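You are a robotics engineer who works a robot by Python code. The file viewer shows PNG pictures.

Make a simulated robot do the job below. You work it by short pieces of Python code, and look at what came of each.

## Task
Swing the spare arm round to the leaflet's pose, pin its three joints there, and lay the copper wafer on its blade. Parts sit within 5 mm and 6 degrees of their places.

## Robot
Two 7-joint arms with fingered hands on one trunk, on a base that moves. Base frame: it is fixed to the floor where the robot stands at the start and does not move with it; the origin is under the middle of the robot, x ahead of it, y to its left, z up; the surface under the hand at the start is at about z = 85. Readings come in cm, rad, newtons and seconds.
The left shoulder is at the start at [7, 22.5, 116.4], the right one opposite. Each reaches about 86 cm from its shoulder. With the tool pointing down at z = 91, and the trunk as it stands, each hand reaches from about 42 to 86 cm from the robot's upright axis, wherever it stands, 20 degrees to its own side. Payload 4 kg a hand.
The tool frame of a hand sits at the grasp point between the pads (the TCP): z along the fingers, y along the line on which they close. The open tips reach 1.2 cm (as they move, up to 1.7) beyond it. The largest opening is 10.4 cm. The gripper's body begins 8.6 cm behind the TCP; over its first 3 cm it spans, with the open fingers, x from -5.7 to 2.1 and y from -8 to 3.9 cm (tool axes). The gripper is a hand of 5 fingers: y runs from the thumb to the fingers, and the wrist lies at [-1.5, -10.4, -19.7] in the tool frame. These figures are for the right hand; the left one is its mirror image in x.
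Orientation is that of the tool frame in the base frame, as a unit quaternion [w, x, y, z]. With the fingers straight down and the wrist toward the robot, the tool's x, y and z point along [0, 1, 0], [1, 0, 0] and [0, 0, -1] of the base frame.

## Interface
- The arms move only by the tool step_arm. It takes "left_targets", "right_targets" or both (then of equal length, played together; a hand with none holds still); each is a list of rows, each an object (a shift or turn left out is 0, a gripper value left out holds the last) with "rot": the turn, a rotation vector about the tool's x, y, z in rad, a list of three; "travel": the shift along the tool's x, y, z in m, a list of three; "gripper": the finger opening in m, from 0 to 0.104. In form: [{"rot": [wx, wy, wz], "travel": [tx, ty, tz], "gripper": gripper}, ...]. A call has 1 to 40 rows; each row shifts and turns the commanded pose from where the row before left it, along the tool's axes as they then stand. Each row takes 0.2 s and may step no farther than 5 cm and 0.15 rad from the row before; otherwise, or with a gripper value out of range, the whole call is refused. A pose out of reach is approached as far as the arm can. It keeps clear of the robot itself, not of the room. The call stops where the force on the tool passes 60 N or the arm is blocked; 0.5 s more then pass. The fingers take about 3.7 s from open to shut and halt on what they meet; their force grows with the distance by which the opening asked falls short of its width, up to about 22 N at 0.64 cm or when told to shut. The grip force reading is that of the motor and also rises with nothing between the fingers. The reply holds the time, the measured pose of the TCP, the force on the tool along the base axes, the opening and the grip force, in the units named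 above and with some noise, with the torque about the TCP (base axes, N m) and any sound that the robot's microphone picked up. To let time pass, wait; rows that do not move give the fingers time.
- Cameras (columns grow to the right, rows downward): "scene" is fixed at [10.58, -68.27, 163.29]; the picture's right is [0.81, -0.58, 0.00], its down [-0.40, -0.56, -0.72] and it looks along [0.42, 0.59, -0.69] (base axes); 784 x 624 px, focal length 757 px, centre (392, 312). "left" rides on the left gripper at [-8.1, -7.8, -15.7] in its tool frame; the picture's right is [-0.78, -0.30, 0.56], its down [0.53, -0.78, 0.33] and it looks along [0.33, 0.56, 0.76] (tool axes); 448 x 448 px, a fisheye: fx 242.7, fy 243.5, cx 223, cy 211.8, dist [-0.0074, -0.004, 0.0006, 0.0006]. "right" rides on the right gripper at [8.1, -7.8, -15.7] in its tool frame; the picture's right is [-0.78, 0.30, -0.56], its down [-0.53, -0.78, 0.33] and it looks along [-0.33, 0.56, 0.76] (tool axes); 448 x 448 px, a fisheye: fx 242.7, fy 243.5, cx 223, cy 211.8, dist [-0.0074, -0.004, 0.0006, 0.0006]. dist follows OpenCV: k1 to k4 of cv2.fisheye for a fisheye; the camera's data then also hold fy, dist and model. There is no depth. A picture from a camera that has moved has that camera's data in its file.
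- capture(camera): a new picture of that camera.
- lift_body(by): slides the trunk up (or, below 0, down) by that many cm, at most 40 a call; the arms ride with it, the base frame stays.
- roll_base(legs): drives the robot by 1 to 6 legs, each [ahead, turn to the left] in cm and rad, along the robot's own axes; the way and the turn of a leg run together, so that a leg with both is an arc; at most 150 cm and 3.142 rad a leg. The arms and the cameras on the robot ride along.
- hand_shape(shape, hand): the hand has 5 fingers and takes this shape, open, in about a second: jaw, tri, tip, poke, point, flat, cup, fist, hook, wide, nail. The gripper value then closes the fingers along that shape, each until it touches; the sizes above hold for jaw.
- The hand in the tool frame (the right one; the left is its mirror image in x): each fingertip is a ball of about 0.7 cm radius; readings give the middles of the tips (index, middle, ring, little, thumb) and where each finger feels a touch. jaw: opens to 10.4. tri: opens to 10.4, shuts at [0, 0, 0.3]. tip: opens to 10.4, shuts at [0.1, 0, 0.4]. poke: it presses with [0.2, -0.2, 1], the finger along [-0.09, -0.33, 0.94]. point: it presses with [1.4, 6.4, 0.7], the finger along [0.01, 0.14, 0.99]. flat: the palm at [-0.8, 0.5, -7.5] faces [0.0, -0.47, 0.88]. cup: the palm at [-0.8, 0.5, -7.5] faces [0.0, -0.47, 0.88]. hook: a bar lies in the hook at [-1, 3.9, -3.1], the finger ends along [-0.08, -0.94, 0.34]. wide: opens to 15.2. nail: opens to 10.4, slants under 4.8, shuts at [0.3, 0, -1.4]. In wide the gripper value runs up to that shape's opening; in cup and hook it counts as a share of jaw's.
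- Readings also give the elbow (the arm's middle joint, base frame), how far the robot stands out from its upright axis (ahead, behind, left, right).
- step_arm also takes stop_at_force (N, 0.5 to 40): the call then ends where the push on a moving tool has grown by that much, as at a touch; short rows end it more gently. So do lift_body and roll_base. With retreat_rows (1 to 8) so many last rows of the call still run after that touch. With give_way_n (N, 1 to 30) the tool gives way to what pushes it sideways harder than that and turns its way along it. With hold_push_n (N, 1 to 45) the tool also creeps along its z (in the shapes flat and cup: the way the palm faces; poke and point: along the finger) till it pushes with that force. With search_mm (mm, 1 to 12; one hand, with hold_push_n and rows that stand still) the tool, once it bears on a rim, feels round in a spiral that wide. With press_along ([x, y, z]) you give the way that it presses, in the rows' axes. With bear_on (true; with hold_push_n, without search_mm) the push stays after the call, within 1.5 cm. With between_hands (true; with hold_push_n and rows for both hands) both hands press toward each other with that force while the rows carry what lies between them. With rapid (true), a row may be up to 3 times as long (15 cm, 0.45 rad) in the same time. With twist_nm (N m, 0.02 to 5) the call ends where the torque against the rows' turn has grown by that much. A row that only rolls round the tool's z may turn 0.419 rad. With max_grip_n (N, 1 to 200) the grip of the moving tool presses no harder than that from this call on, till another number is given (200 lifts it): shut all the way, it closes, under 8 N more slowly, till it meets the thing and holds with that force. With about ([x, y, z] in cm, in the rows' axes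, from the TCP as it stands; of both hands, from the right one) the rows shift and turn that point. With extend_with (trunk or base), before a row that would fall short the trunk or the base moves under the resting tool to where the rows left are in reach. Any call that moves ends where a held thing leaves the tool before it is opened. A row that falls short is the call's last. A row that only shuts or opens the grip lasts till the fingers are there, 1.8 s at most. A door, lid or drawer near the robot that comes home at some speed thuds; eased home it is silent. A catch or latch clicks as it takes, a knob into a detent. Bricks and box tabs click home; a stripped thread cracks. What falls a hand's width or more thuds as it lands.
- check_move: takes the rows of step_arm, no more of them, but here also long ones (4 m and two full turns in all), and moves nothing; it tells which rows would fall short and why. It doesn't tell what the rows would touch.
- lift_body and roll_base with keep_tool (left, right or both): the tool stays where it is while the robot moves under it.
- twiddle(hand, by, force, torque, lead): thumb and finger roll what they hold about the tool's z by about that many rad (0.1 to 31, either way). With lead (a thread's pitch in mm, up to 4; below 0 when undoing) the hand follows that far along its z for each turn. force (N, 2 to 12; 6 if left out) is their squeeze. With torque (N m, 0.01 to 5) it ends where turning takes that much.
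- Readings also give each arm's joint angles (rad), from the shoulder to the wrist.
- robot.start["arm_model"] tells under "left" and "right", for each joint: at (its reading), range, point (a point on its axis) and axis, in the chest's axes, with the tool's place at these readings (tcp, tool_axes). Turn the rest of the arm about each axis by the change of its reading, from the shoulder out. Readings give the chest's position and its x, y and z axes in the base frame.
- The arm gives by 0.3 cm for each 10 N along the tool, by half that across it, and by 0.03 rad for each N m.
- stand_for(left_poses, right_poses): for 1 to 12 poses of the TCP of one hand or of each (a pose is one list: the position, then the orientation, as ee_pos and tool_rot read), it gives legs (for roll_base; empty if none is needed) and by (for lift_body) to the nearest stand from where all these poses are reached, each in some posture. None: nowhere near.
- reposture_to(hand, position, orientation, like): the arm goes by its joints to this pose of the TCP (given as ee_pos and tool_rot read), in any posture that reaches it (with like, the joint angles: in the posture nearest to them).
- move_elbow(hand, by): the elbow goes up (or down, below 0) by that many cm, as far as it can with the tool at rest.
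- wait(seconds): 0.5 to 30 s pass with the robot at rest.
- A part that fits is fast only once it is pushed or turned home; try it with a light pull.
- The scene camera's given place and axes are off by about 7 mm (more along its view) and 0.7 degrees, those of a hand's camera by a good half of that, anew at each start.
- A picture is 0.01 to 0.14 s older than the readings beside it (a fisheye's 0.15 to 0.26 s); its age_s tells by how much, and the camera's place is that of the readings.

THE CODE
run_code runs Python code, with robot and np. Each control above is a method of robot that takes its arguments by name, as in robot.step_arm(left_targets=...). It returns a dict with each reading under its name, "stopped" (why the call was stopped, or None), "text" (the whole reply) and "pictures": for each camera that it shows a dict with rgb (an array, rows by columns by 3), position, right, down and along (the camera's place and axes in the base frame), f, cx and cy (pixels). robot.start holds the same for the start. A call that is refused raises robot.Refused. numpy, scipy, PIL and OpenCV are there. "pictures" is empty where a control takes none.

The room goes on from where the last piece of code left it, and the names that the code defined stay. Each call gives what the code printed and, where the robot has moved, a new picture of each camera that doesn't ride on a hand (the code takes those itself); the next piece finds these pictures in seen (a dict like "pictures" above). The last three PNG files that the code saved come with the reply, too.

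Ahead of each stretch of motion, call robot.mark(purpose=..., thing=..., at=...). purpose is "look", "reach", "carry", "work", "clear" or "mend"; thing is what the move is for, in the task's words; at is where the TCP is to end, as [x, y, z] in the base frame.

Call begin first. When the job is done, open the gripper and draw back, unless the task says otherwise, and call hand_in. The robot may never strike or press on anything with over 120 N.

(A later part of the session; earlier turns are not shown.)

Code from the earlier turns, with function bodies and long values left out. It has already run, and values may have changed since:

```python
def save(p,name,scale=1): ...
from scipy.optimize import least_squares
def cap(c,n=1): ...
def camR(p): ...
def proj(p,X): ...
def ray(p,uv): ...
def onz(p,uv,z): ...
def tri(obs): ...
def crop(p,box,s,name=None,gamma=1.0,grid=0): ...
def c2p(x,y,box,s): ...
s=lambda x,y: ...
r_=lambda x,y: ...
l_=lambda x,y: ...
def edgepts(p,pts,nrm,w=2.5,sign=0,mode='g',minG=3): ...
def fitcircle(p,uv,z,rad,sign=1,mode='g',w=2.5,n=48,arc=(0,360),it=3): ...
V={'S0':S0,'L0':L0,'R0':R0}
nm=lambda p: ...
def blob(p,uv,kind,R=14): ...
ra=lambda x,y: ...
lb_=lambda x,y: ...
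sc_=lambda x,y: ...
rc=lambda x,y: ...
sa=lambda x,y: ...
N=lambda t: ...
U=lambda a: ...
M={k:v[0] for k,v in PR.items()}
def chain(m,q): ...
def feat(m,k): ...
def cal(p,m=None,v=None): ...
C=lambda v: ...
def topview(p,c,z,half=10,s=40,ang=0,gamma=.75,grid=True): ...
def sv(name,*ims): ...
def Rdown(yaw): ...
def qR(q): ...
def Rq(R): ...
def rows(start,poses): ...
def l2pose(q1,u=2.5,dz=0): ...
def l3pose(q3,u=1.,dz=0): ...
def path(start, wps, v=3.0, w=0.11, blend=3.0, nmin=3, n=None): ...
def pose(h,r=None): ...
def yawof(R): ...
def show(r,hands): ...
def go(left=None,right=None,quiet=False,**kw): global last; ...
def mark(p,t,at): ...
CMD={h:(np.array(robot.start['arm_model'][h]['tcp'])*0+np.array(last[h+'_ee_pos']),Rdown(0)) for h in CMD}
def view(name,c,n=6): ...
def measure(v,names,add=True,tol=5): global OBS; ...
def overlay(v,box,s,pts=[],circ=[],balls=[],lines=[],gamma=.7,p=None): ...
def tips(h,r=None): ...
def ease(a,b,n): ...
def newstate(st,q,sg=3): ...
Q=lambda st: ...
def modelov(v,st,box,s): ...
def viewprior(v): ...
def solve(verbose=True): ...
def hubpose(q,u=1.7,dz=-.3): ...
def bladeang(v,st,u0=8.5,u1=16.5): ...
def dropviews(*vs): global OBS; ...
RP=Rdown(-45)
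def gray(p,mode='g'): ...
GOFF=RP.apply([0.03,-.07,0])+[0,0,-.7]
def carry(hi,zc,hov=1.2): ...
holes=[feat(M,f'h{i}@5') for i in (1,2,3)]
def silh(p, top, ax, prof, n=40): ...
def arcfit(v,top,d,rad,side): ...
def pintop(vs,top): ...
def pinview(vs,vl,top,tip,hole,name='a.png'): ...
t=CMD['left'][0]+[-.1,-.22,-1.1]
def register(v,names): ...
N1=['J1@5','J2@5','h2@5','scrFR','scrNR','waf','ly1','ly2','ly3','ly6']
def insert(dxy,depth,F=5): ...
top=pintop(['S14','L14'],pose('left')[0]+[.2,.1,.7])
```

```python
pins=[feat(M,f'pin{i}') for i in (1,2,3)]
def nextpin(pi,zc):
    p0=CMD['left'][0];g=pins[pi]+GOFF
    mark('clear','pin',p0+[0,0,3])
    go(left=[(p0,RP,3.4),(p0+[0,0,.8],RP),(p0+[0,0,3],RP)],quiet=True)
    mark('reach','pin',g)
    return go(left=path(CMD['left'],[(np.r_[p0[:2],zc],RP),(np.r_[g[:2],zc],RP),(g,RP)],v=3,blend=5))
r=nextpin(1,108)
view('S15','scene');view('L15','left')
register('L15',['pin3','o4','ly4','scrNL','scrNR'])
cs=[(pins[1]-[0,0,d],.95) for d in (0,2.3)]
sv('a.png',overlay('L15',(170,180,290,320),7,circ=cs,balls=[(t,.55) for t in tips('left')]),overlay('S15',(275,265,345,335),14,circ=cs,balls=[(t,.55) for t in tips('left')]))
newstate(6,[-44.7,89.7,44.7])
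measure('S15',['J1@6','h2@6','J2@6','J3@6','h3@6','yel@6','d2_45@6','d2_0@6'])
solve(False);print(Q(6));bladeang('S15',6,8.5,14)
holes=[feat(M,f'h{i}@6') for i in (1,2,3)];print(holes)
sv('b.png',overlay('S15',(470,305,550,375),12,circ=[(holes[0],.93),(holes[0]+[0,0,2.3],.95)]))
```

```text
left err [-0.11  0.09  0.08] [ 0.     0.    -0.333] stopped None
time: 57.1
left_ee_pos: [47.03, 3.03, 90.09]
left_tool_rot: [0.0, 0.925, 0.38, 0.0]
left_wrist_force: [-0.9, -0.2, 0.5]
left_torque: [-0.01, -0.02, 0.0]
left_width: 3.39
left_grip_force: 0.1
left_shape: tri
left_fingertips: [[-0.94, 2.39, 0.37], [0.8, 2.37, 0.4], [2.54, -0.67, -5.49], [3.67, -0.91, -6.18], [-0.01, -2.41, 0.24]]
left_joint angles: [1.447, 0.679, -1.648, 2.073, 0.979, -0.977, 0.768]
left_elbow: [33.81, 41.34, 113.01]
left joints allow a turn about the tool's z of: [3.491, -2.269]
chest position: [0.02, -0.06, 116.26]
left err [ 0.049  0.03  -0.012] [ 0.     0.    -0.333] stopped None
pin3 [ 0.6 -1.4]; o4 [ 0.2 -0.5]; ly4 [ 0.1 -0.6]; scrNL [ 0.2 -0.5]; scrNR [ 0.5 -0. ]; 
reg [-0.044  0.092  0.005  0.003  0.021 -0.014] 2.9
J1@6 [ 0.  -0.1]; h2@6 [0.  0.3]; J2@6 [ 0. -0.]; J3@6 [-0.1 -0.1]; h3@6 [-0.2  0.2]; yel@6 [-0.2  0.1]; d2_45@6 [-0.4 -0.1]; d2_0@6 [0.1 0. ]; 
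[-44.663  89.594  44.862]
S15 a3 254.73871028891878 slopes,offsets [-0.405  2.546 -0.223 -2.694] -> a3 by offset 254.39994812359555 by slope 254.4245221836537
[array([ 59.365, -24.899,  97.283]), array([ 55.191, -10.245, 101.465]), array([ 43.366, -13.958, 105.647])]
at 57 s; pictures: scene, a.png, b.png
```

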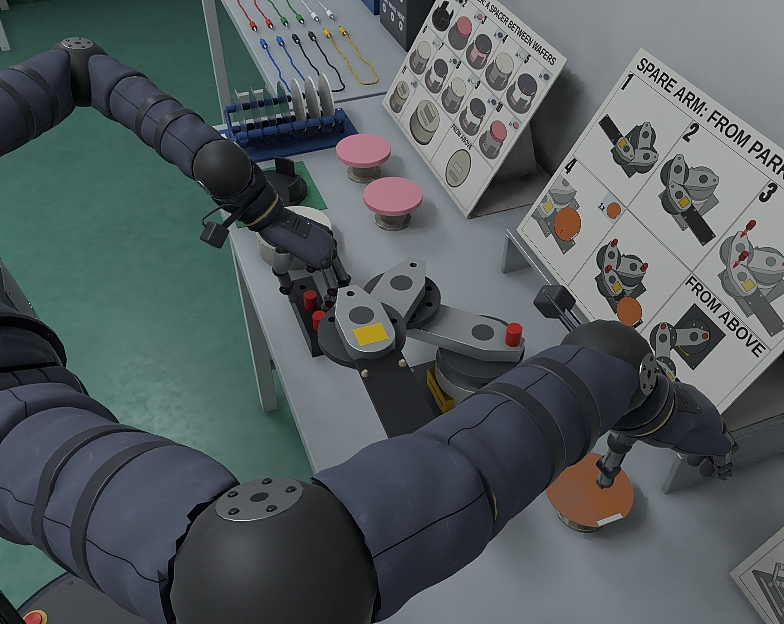

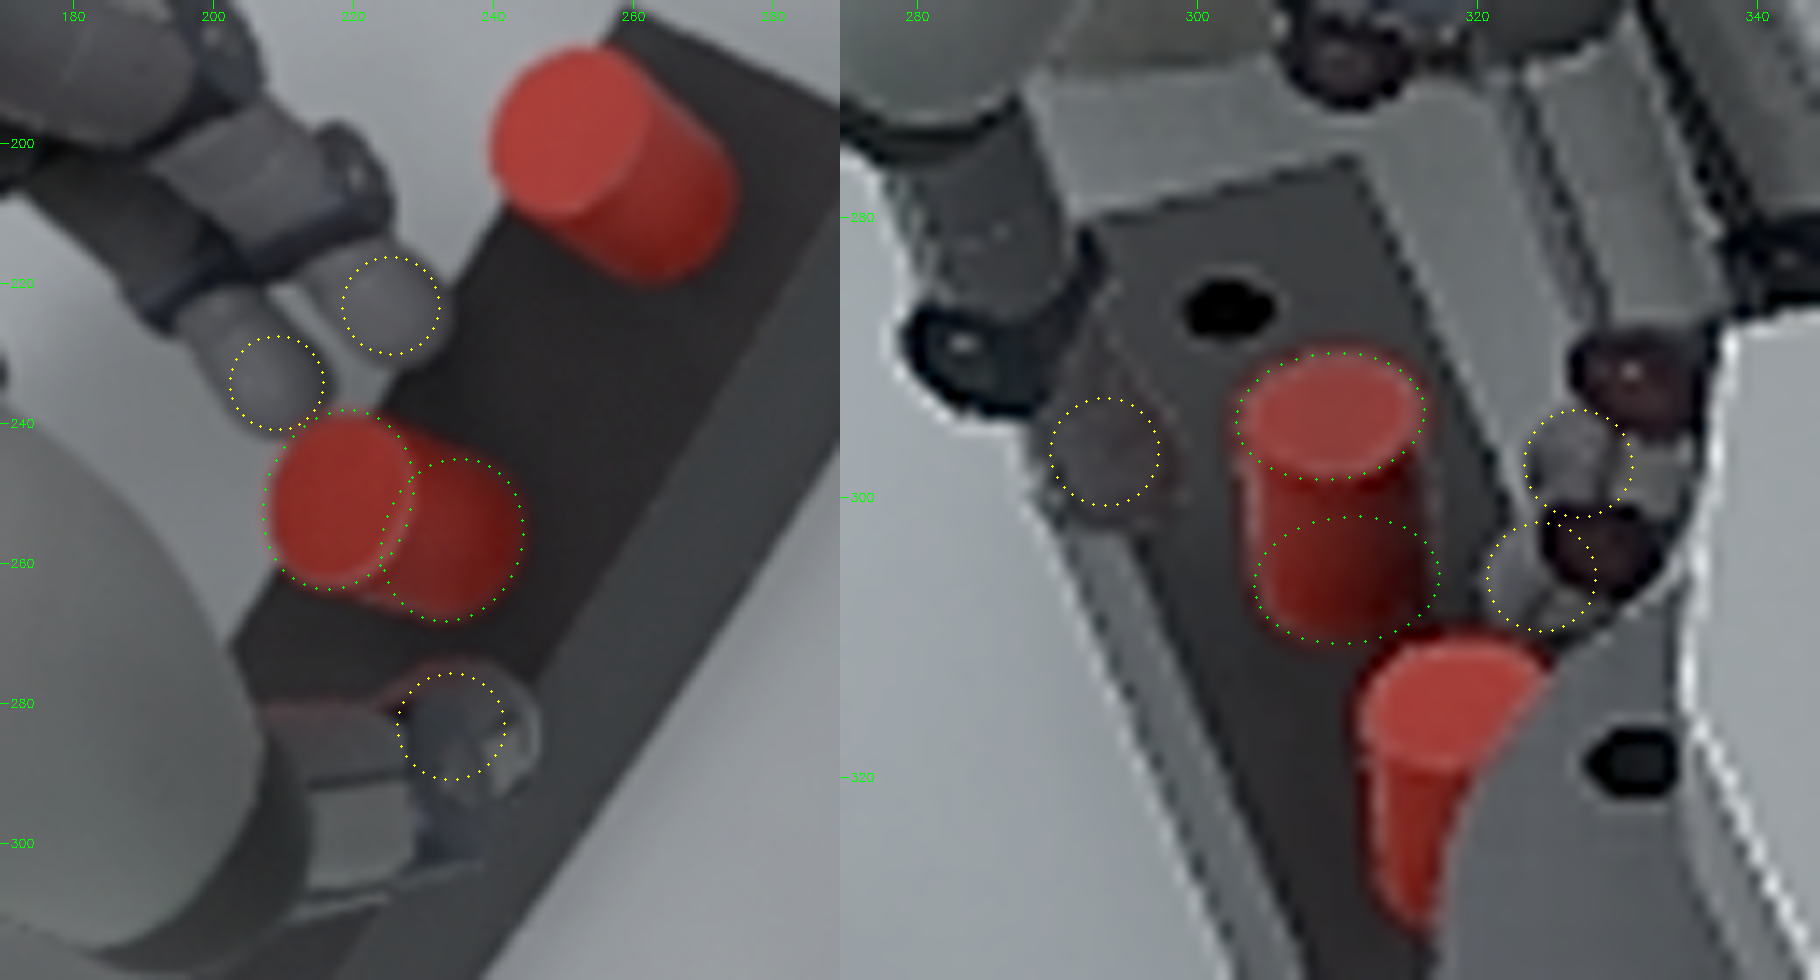

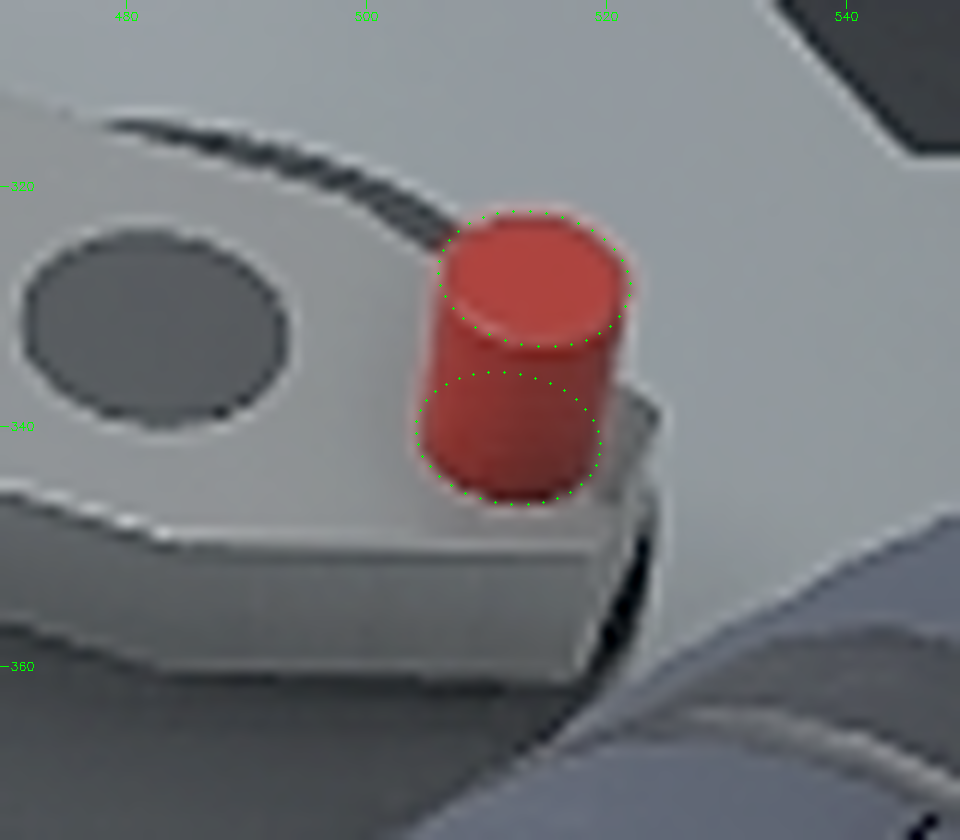

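```python
def carry(hi,zc,hov=.5,corr=(-.08,-.12)):
    p0=CMD['left'][0];h=holes[hi]+GOFF+[corr[0],corr[1],5.5+hov]
    mark('carry','pin',holes[hi]+GOFF+[0,0,2.3])
    ps=[(p0+[0,0,d],RP) for d in (.5,1.5,3,5)]
    rest=path(ps[-1],[(np.r_[p0[:2],zc],RP),(np.r_[h[:2],zc],RP),(h,RP)],v=3,blend=4)
    return go(left=ps+rest[1:])
r=go(left=[(*CMD['left'],0.)],max_grip_n=10,quiet=True);print(r['left_width'],r['left_touch'],r['left_wrist_force'])
assert r['left_grip_force']>7 and 1<r['left_width']<1.6
r=carry(1,111)
view('S16','scene');view('L16','left')
N2=['J1@6','J2@6','J3@6','h3@6','ly2','ly3','ly5','ly6','o5']
register('L16',N2)
top=pintop(['S16','L16'],pose('left')[0]+[.2,.1,.7]);print(top-holes[1])
pinview('S16','L16',top,top-[0,0,5.4],holes[1])
```

```text
left err [ 0.049  0.05  -0.032] [ 0.     0.    -0.333] stopped None
1.26 [[-0.59, 0.86, 0.41], [0.63, 0.7, 0.34], None, None, [0.06, -0.93, 0.38]] [0.2, -0.3, 0.5]
time: 62.7
left_ee_pos: [55.31, -10.23, 106.76]
left_tool_rot: [0.0, 0.925, 0.38, 0.0]
left_wrist_force: [-1.0, 0.3, 0.1]
left_torque: [-0.02, 0.0, 0.01]
left_width: 1.02
left_grip_force: 9.9
left_shape: tri
left_fingertips: [[-0.79, 1.2, 0.4], [0.88, 1.12, 0.41], [2.52, -0.53, -6.48], [3.81, -0.55, -7.16], [0.05, -1.37, 0.26]]
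left_touch: [[-0.59, 0.86, 0.38], [0.55, 0.67, 0.43], -, -, [-0.01, -0.87, 0.28]]
left_joint angles: [1.749, 0.211, -1.494, 1.506, 1.401, -1.14, 0.578]
left_elbow: [38.87, 27.47, 122.22]
left joints allow a turn about the tool's z of: [1.571, -1.745]
chest position: [0.05, 0.08, 116.41]
left err [ 0.228  0.064 -0.005] [ 0.     0.    -0.333] stopped None
J1@6 [-0.2 -0.8]; J2@6 [-0.  -1.2]; J3@6 [-0.8 -0.6]; h3@6 [-0.8 -0.6]; ly2 [ 0.3 -0.3]; ly3 [ 0.1 -0.1]; ly5 [ 0.1 -0.5]; ly6 [-0.1 -0.4]; o5 [ 0.  -0.5]; 
reg [-0.022  0.014 -0.095 -0.153  0.017  0.019] 10.0
top [ 55.233 -10.317 107.485   0.923] 0.018835649402627008
[ 0.043 -0.072  6.019]
at 63 s; pictures: scene, a.png
```

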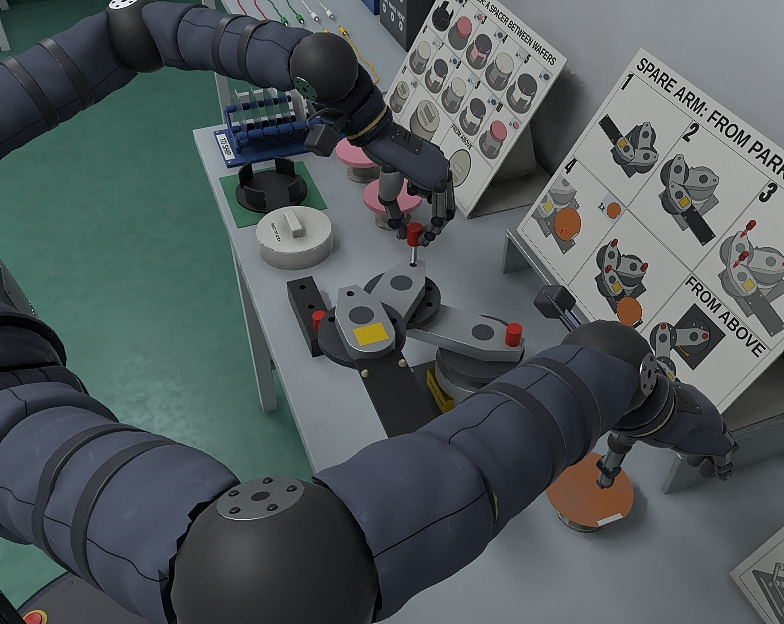

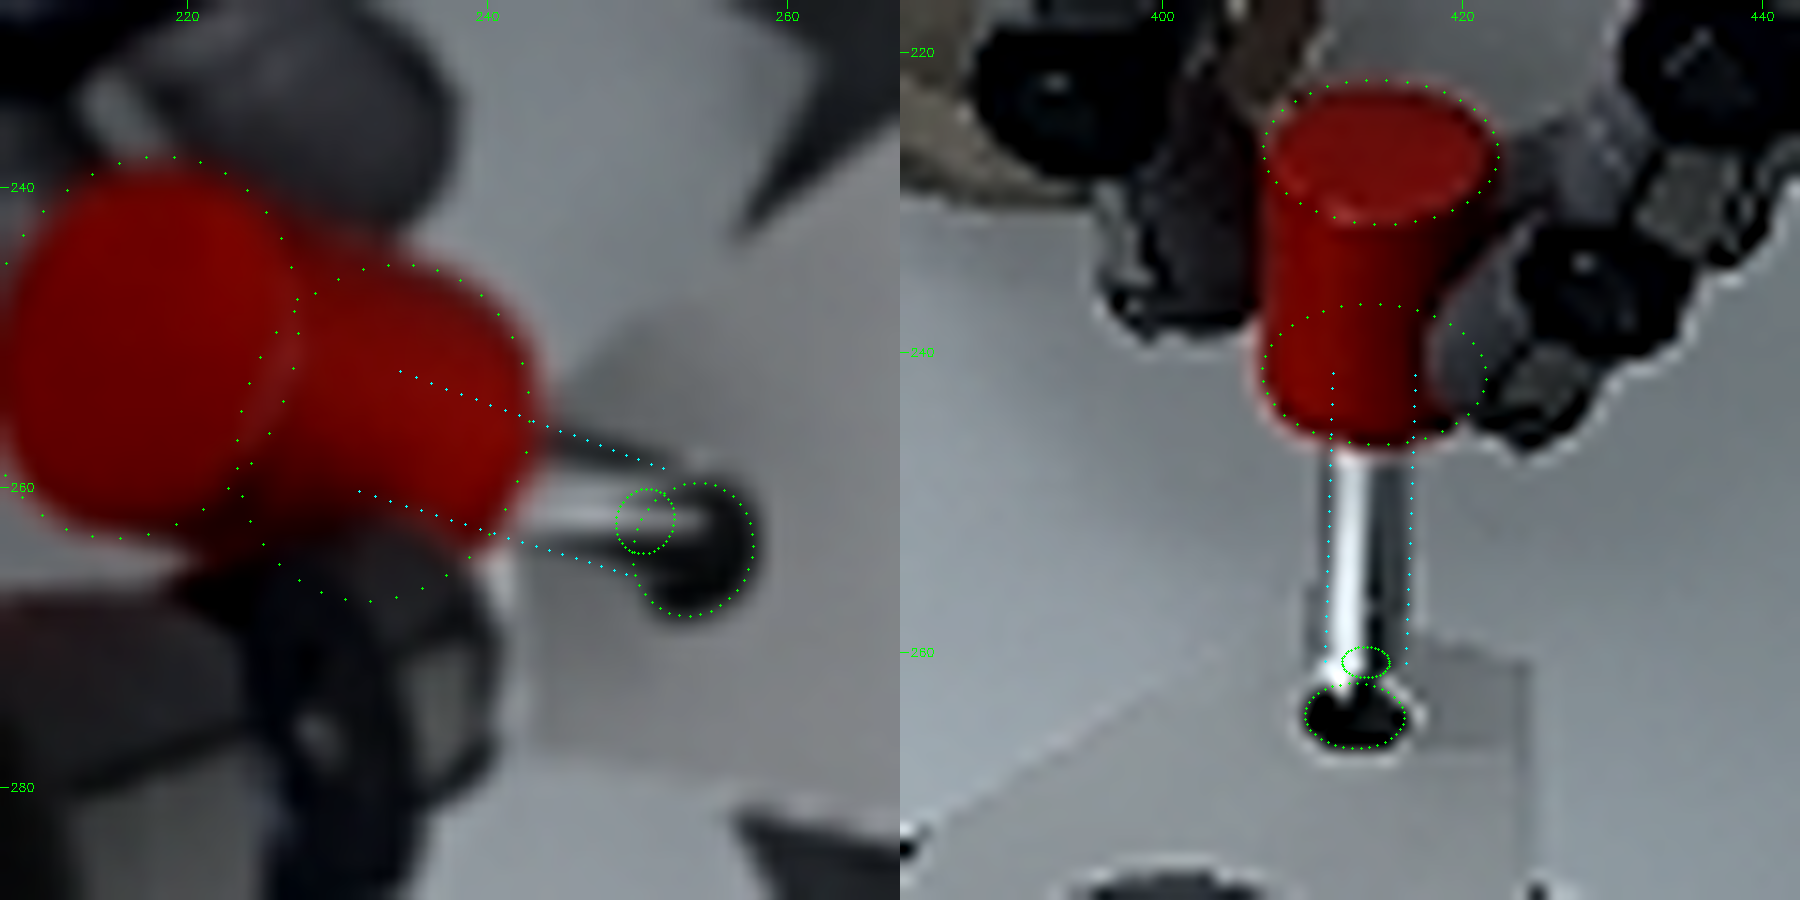

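```python
r=insert([.05,.1],3.72)
view('S17','scene');view('L17','left');register('L17',N2)
top=pintop(['S17','L17'],pose('left')[0]+[0,0,.8]);print(top-holes[1])
pinview('S17','L17',top,top-[0,0,5.4],holes[1])
```

```text
time: 66.0
left_ee_pos: [55.11, -10.05, 103.01]
left_tool_rot: [0.001, 0.925, 0.38, 0.001]
left_wrist_force: [-1.5, 0.4, 4.7]
left_torque: [-0.03, -0.01, 0.04]
left_width: 1.09
left_grip_force: 10.2
left_shape: tri
left_fingertips: [[-0.94, 1.21, 0.39], [0.96, 0.94, 0.43], [2.49, -0.35, -6.67], [3.81, -0.55, -7.16], [0.11, -1.53, 0.32]]
left_touch: [[-0.58, 0.85, 0.43], [0.56, 0.74, 0.33], -, -, [0.11, -0.94, 0.32]]
left_joint angles: [1.698, 0.223, -1.545, 1.543, 1.337, -1.077, 0.616]
left_elbow: [39.06, 27.69, 120.35]
left joints allow a turn about the tool's z of: [1.571, -1.92]
chest position: [0.09, -0.1, 116.51]
left err [-0.022  0.144  0.265] [-0.062 -0.15  -0.333] stopped None
went down 3.75 of 3.72
J1@6 [-0.1 -1.6]; J2@6 [ 0.3 -2.1]; J3@6 [ 0.  -2.2]; h3@6 [ 0.2 -2.1]; ly2 [ 0.  -0.7]; ly3 [-0.2 -0.5]; ly5 [-0.1 -1. ]; ly6 [-0.3 -0.9]; o5 [-0.1 -1. ]; 
reg [-0.026  0.081 -0.004 -0.157  0.029  0.081] 12.2
top [ 55.137 -10.251 103.862   0.912] 0.020709056508400457
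[-0.053 -0.006  2.397]
at 66 s; pictures: scene, a.png
```

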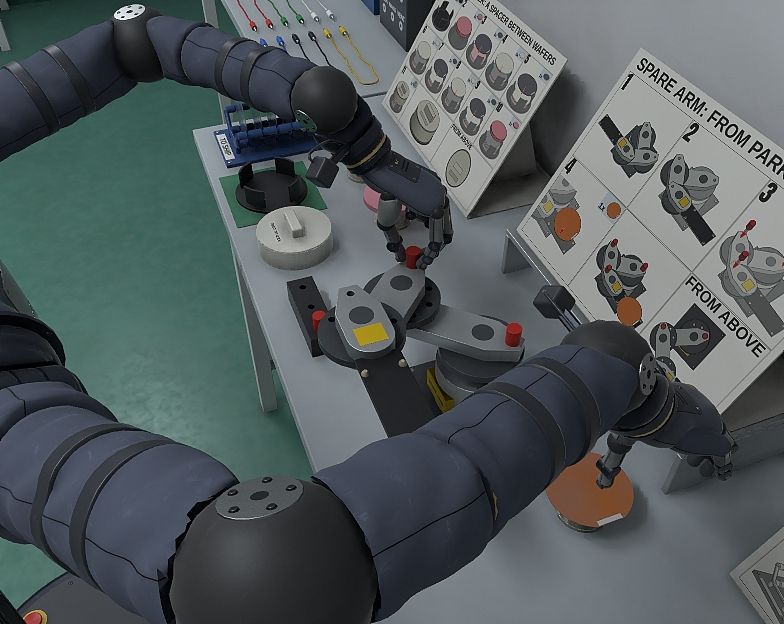

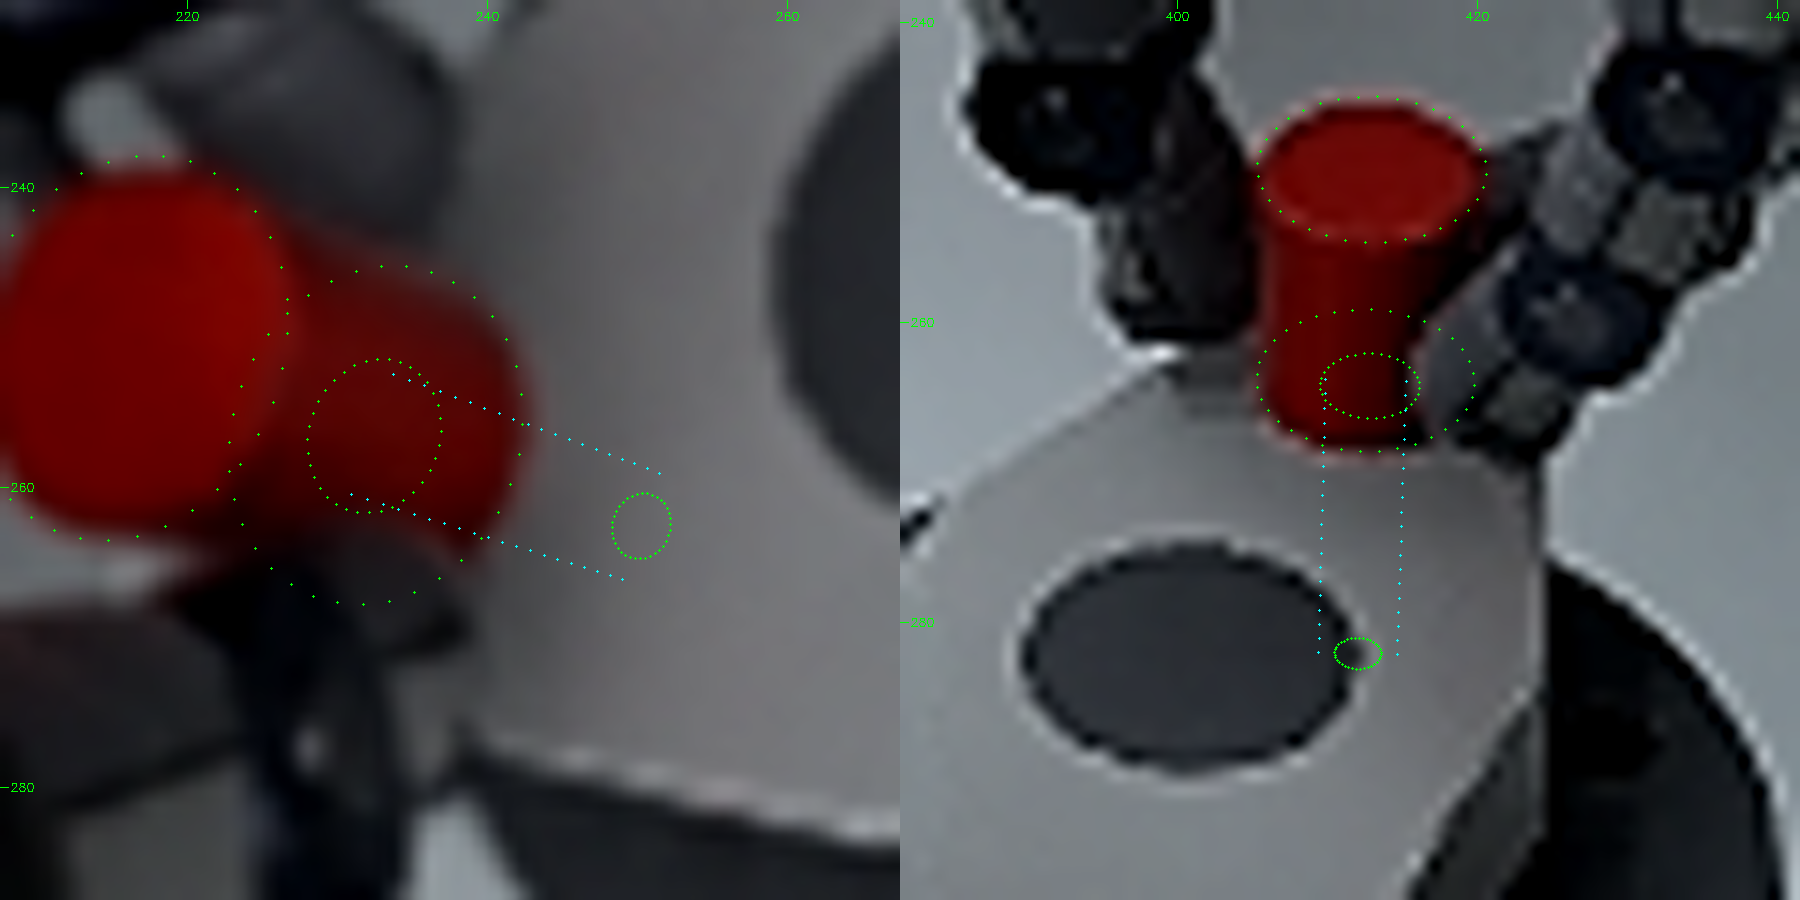

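```python
r=nextpin(2,108)
view('S18','scene');view('L18','left')
register('L18',['o4','ly4','scrNL','scrNR'])
cs=[(pins[2]-[0,0,d],.95) for d in (0,2.3)]
sv('a.png',overlay('L18',(170,180,290,320),7,circ=cs,balls=[(t,.55) for t in tips('left')]))
newstate(7,[-44.7,89.7,44.7])
measure('S18',['J1@7','J2@7','J3@7','h3@7','yel@7','d2_45@7','d2_0@7'])
solve(False);print(Q(7));bladeang('S18',7,8.5,14)
holes=[feat(M,f'h{i}@7') for i in (1,2,3)];print(holes)
sv('b.png',overlay('S18',(310,230,450,350),9,circ=[(holes[1],.93),(holes[1]+[0,0,2.3],.95),(holes[2],.42)]))
```

```text
left err [ 0.068  0.094 -0.005] [ 0.     0.    -0.333] stopped None
time: 71.2
left_ee_pos: [45.8, -1.24, 89.98]
left_tool_rot: [0.0, 0.925, 0.38, 0.0]
left_wrist_force: [1.1, -0.3, -0.3]
left_torque: [0.01, 0.03, 0.0]
left_width: 3.51
left_grip_force: 0.1
left_shape: tri
left_fingertips: [[-0.91, 2.44, 0.37], [0.9, 2.44, 0.38], [2.54, -0.65, -5.56], [3.72, -0.9, -6.18], [-0.04, -2.51, 0.24]]
left_joint angles: [1.482, 0.545, -1.693, 2.056, 0.929, -1.007, 0.904]
left_elbow: [36.25, 37.68, 113.51]
left joints allow a turn about the tool's z of: [3.491, -2.269]
chest position: [0.05, 0.08, 116.51]
left err [ 0.008  0.092 -0.13 ] [ 0.     0.    -0.333] stopped None
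o4 [1.5 0.9]; ly4 [1.5 0.9]; scrNL [1.9 1.8]; scrNR [1.  1.7]; 
reg [-0.122 -0.094 -0.117  0.107 -0.127 -0.032] 7.8
J1@7 [ 0.  -0.1]; J2@7 [0. 0.]; J3@7 [-0.1 -0.1]; h3@7 [-0.2  0.2]; yel@7 [-0.2  0.1]; d2_45@7 [-0.3 -0.1]; d2_0@7 [0.1 0.1]; 
[-44.671  89.596  44.892]
S18 a3 254.76129899080786 slopes,offsets [-1.036  2.508 -0.211 -2.696] -> a3 by offset 254.33200921202405 by slope 254.13765473977236
[array([ 59.364, -24.9  ,  97.284]), array([ 55.192, -10.245, 101.465]), array([ 43.365, -13.958, 105.646])]
at 71 s; pictures: scene, a.png, b.png
```

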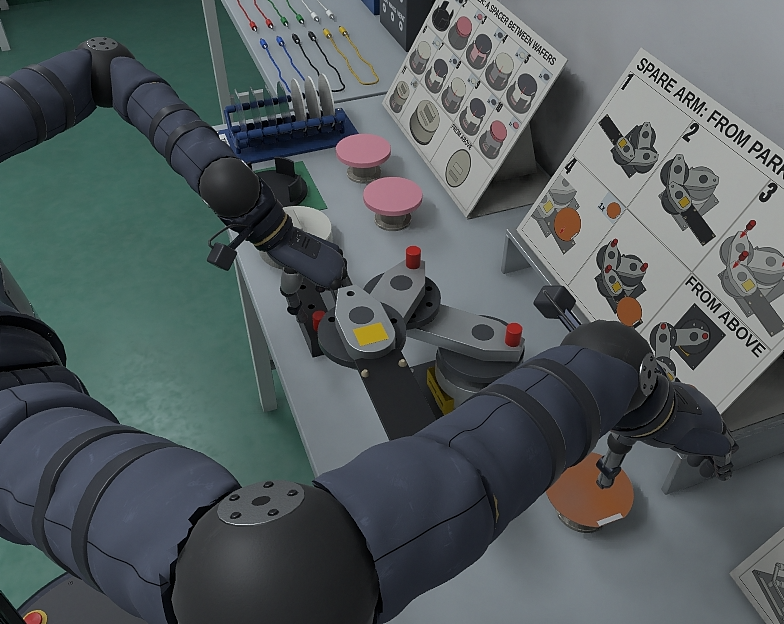

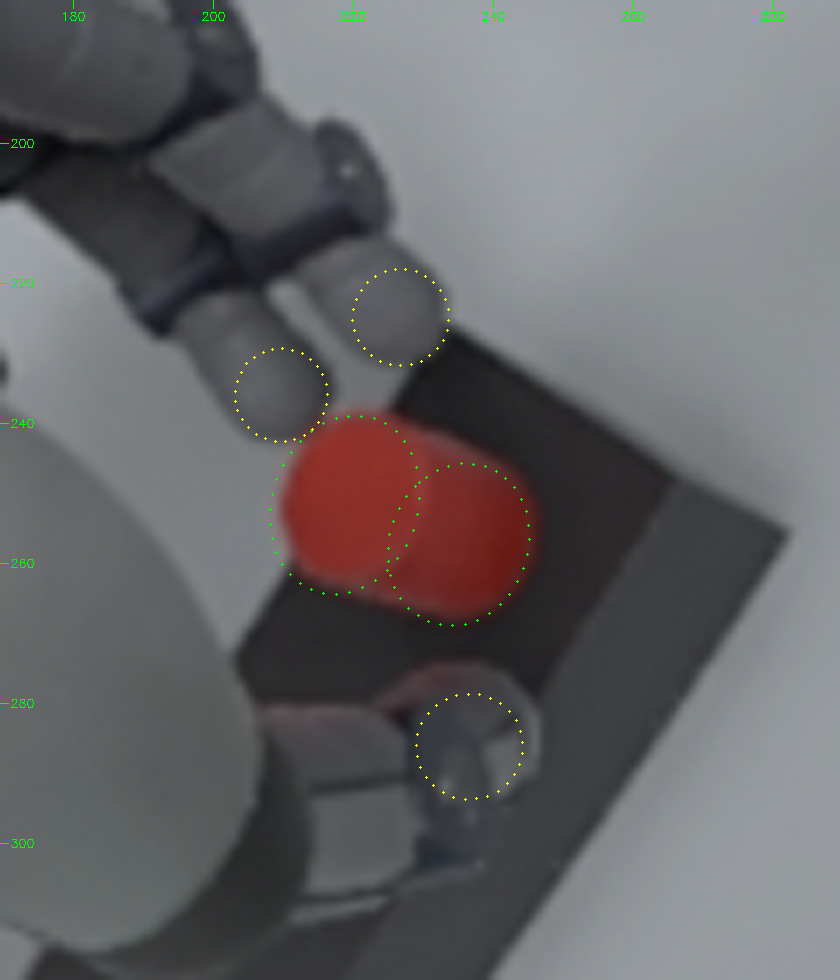

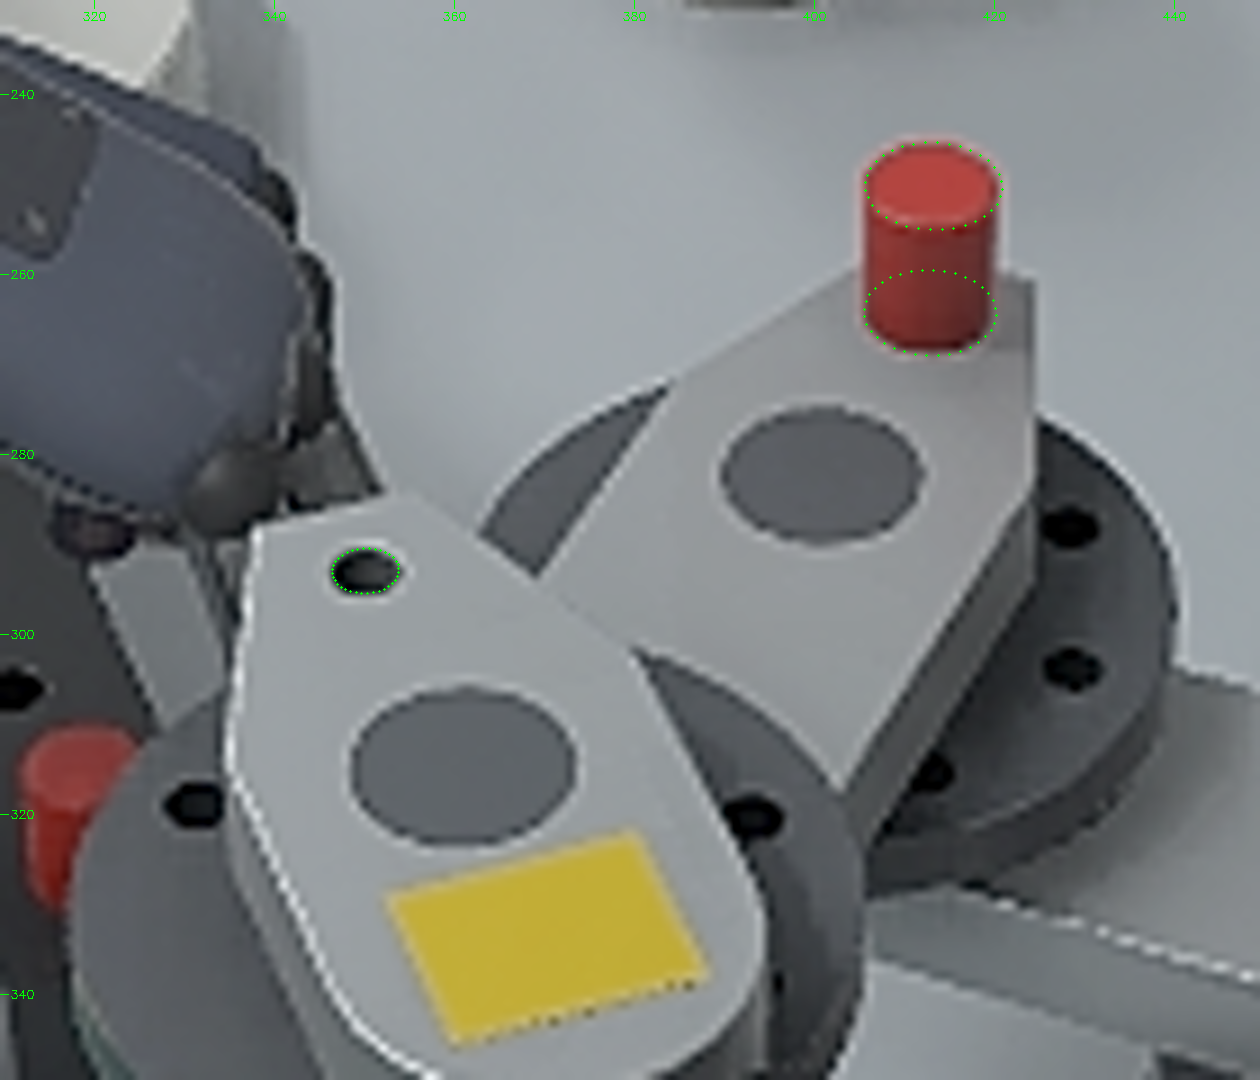

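```python
t=CMD['left'][0]+[-.13,-.17,-.05]
r=go(left=[(t,RP,0.),(t,RP,0.)],max_grip_n=10,quiet=True);print(r['left_width'],r['left_touch'] if 'left_touch' in r else None,r['left_wrist_force'],r['left_grip_force'])
assert r['left_grip_force']>7 and .9<r['left_width']<1.6
r=carry(2,114.5,corr=(-.08,-.12))
view('S19','scene');view('L19','left')
N3=['J1@7','J3@7','ly2','ly3','ly5','ly6','o5','waf']
register('L19',N3)
top=pintop(['S19','L19'],pose('left')[0]+[.1,.1,.7]);print(top-holes[2])
pinview('S19','L19',top,top-[0,0,5.4],holes[2])
```

```text
left err [ 0.158  0.022 -0.08 ] [ 0.     0.    -0.333] stopped None
1.9 None [0.1, -0.1, 0.2] 0.0
Traceback (most recent call last):
  File "code38", line 4, in <module>
    assert r['left_grip_force']>7 and .9<r['left_width']<1.6
           ^^^^^^^^^^^^^^^^^^^^^^^^^^^^^^^^^^^^^^^^^^^^^^^^^
AssertionError
at 72 s; pictures: scene
```

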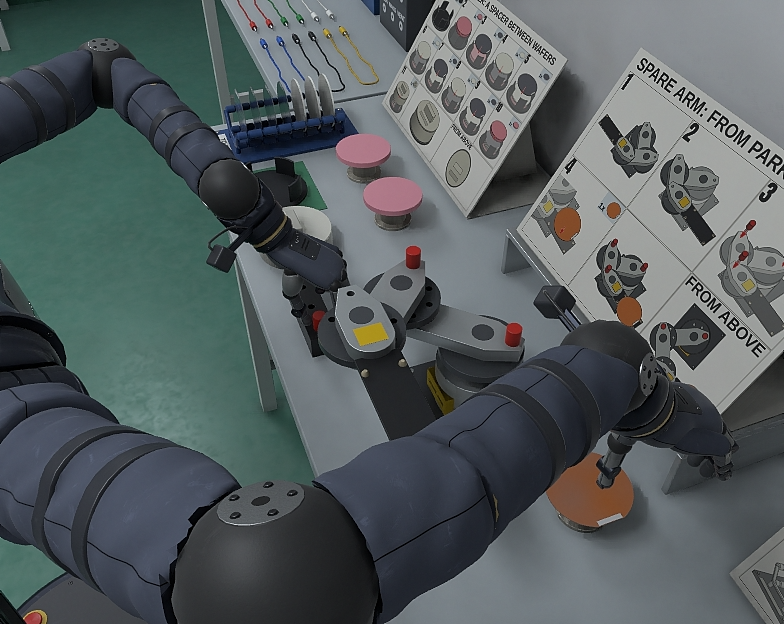

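```python
last=r=robot.wait(seconds=.6);print(r['left_width'],r.get('left_touch'),r['left_wrist_force'],r['left_grip_force'])
assert r['left_grip_force']>7 and .9<r['left_width']<1.6
r=carry(2,114.5,corr=(-.08,-.12))
view('S19','scene');view('L19','left')
N3=['J1@7','J3@7','ly2','ly3','ly5','ly6','o5','waf']
register('L19',N3)
top=pintop(['S19','L19'],pose('left')[0]+[.1,.1,.7]);print(top-holes[2])
pinview('S19','L19',top,top-[0,0,5.4],holes[2])
```

```text
1.27 [[-0.67, 0.66, 0.42], [0.54, 0.72, 0.29], None, None, [0.07, -1.14, 0.28]] [0.6, 0.5, 0.1] 4.8
Traceback (most recent call last):
  File "code39", line 3, in <module>
    assert r['left_grip_force']>7 and .9<r['left_width']<1.6
           ^^^^^^^^^^^^^^^^^^^^^^^^^^^^^^^^^^^^^^^^^^^^^^^^^
AssertionError
at 73 s; pictures: scene
```

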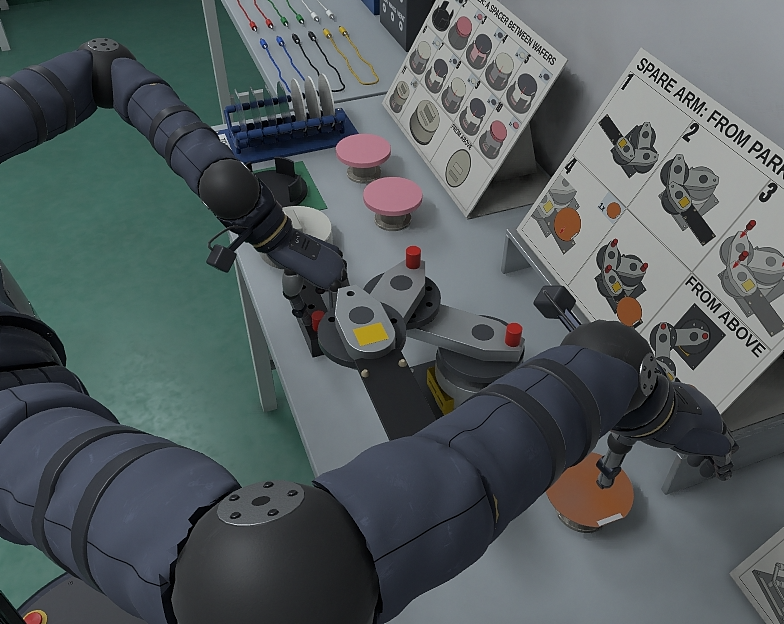

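```python
r=go(left=[(*CMD['left'],0.)],max_grip_n=10,quiet=True);print(r['left_width'],r.get('left_touch'),r['left_wrist_force'],r['left_grip_force'])
assert r['left_grip_force']>4 and .9<r['left_width']<1.6
r=carry(2,114.5,corr=(-.08,-.12))
view('S19','scene');view('L19','left')
N3=['J1@7','J3@7','ly2','ly3','ly5','ly6','o5','waf']
register('L19',N3)
top=pintop(['S19','L19'],pose('left')[0]+[.1,.1,.7]);print(top-holes[2])
pinview('S19','L19',top,top-[0,0,5.4],holes[2])
```

```text
left err [ 0.158  0.012 -0.09 ] [ 0.     0.    -0.333] stopped None
1.26 [[-0.42, 0.68, 0.42], [0.62, 0.79, 0.37], None, None, [0.04, -0.97, 0.29]] [-0.4, -0.2, 0.0] 7.7
time: 77.3
left_ee_pos: [43.31, -13.92, 110.98]
left_tool_rot: [0.0, 0.925, 0.38, 0.0]
left_wrist_force: [-0.2, 0.7, 0.2]
left_torque: [0.03, 0.01, 0.01]
left_width: 1.23
left_grip_force: 10.2
left_shape: tri
left_fingertips: [[-0.89, 1.03, 0.43], [0.83, 1.16, 0.43], [2.47, -0.48, -6.53], [3.69, -0.62, -7.07], [0.05, -1.49, 0.36]]
left_touch: [[-0.51, 0.71, 0.33], [0.62, 0.82, 0.37], -, -, [0.1, -1.05, 0.32]]
left_joint angles: [1.911, 0.148, -1.463, 1.778, 1.426, -1.243, 0.939]
left_elbow: [38.01, 25.47, 127.58]
left joints allow a turn about the tool's z of: [2.269, -1.571]
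chest position: [-0.04, 0.11, 116.33]
left err [0.053 0.087 0.034] [ 0.     0.    -0.333] stopped None
J1@7 [-0.  -0.5]; J3@7 [-0.  -0.3]; ly2 [ 0.2 -0.2]; ly3 [ 0.1 -0. ]; ly5 [ 0.4 -0.7]; ly6 [-0.1 -0.2]; o5 [-0.  -0.3]; waf [-0.4 -0.3]; 
reg [-0.007  0.003 -0.048 -0.08   0.012 -0.002] 6.4
top [ 43.411 -13.898 111.8     0.9  ] 0.021415487505794095
[0.046 0.06  6.154]
at 77 s; pictures: scene, a.png
```

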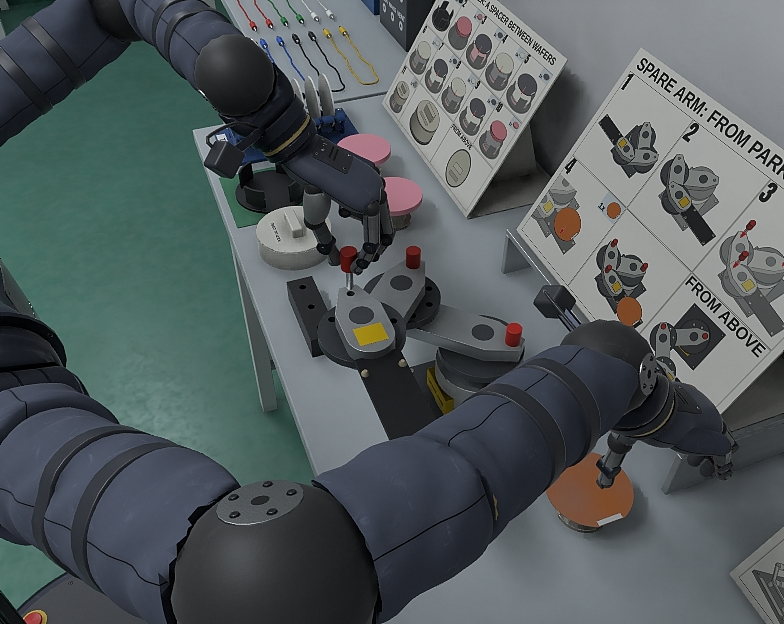

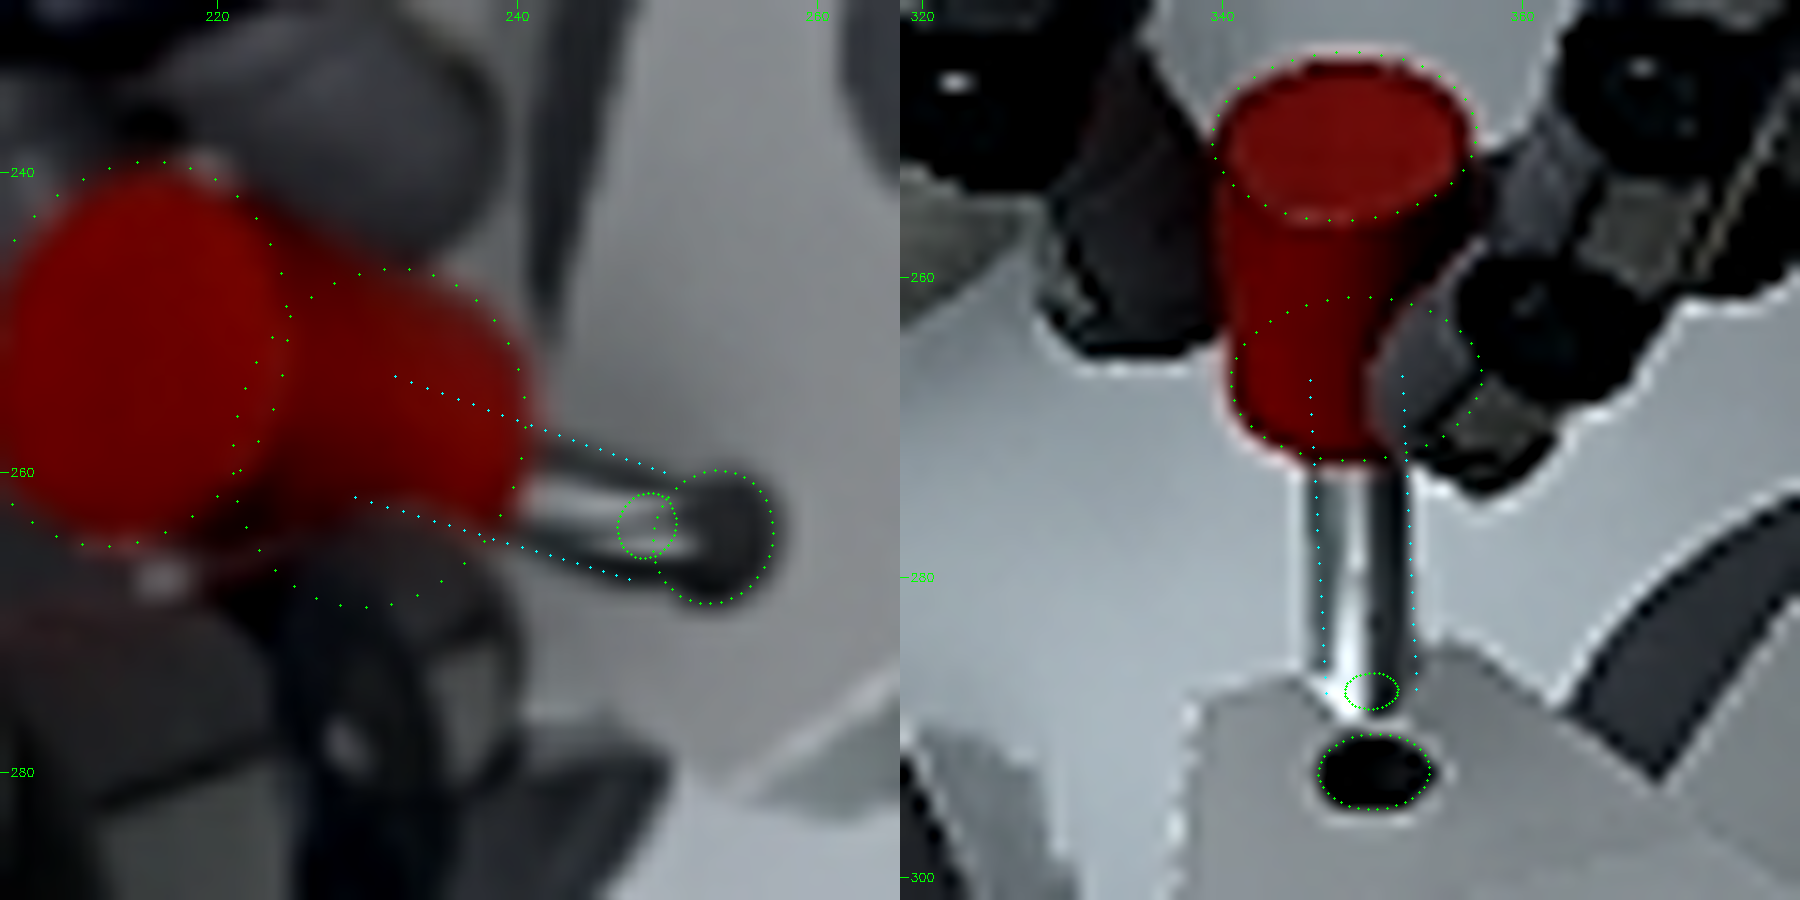

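```python
r=insert([.02,-.08],3.78)
view('S20','scene');view('L20','left');register('L20',N3)
top=pintop(['S20','L20'],pose('left')[0]+[0,0,.8]);print(top-holes[2])
pinview('S20','L20',top,top-[0,0,5.4],holes[2]);save(V['L20'],'b.png',2)
W=feat(M,'waf');print(W)
sv('c.png',*[topview(C(v),W,W[2],6,50,M['psi']+90) for v in('S0','R4','L12')])
bladeang('L20',7)
```

```text
time: 81.0
left_ee_pos: [43.34, -13.94, 107.11]
left_tool_rot: [0.0, 0.925, 0.38, 0.001]
left_wrist_force: [0.1, -0.1, 1.9]
left_torque: [0.01, 0.0, 0.0]
left_width: 1.27
left_grip_force: 9.5
left_shape: tri
left_fingertips: [[-0.85, 1.0, 0.28], [0.83, 1.16, 0.43], [2.47, -0.48, -6.53], [3.69, -0.62, -7.07], [0.05, -1.49, 0.36]]
left_touch: [[-0.49, 0.7, 0.25], [0.63, 0.87, 0.48], -, -, [0.09, -0.98, 0.3]]
left_joint angles: [1.85, 0.15, -1.513, 1.824, 1.337, -1.206, 0.988]
left_elbow: [38.58, 25.41, 125.61]
left joints allow a turn about the tool's z of: [2.443, -1.571]
chest position: [-0.05, 0.15, 116.33]
stopped in row 14 (left hand): the force on the tool changed by as much as was asked; the commanded pose now lies on the row's line, as far along as the tool got
left err [0.063 0.147 0.244] [ 0.044 -0.106 -0.333] stopped stopped in row 14 (left hand): the force on the tool changed by as much as was asked; the commanded pose now lies on the row's line, as far along as the tool got
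went down 3.8700000000000045 of 3.78
J1@7 -; J3@7 [-1.   0.1]; ly2 [-0.5 -0.1]; ly3 [-0.5 -0.1]; ly5 [-0.6 -0.3]; ly6 [-0.6 -0.2]; o5 [-0.6 -0.3]; waf [-0.6 -0.4]; 
reg [ 0.065 -0.036  0.018 -0.081  0.046  0.012] 2.6
top [ 43.422 -13.963 107.983   0.929] 0.024965000842867395
[ 0.057 -0.006  2.337]
[ 56.617 -42.087  89.456]
L20 a3 254.76129899080786 slopes,offsets [-0.203  2.543 -0.145 -2.733] -> a3 by offset 254.32695528098745 by slope 254.58739215604297
at 81 s; pictures: scene, a.png, b.png, c.png
```

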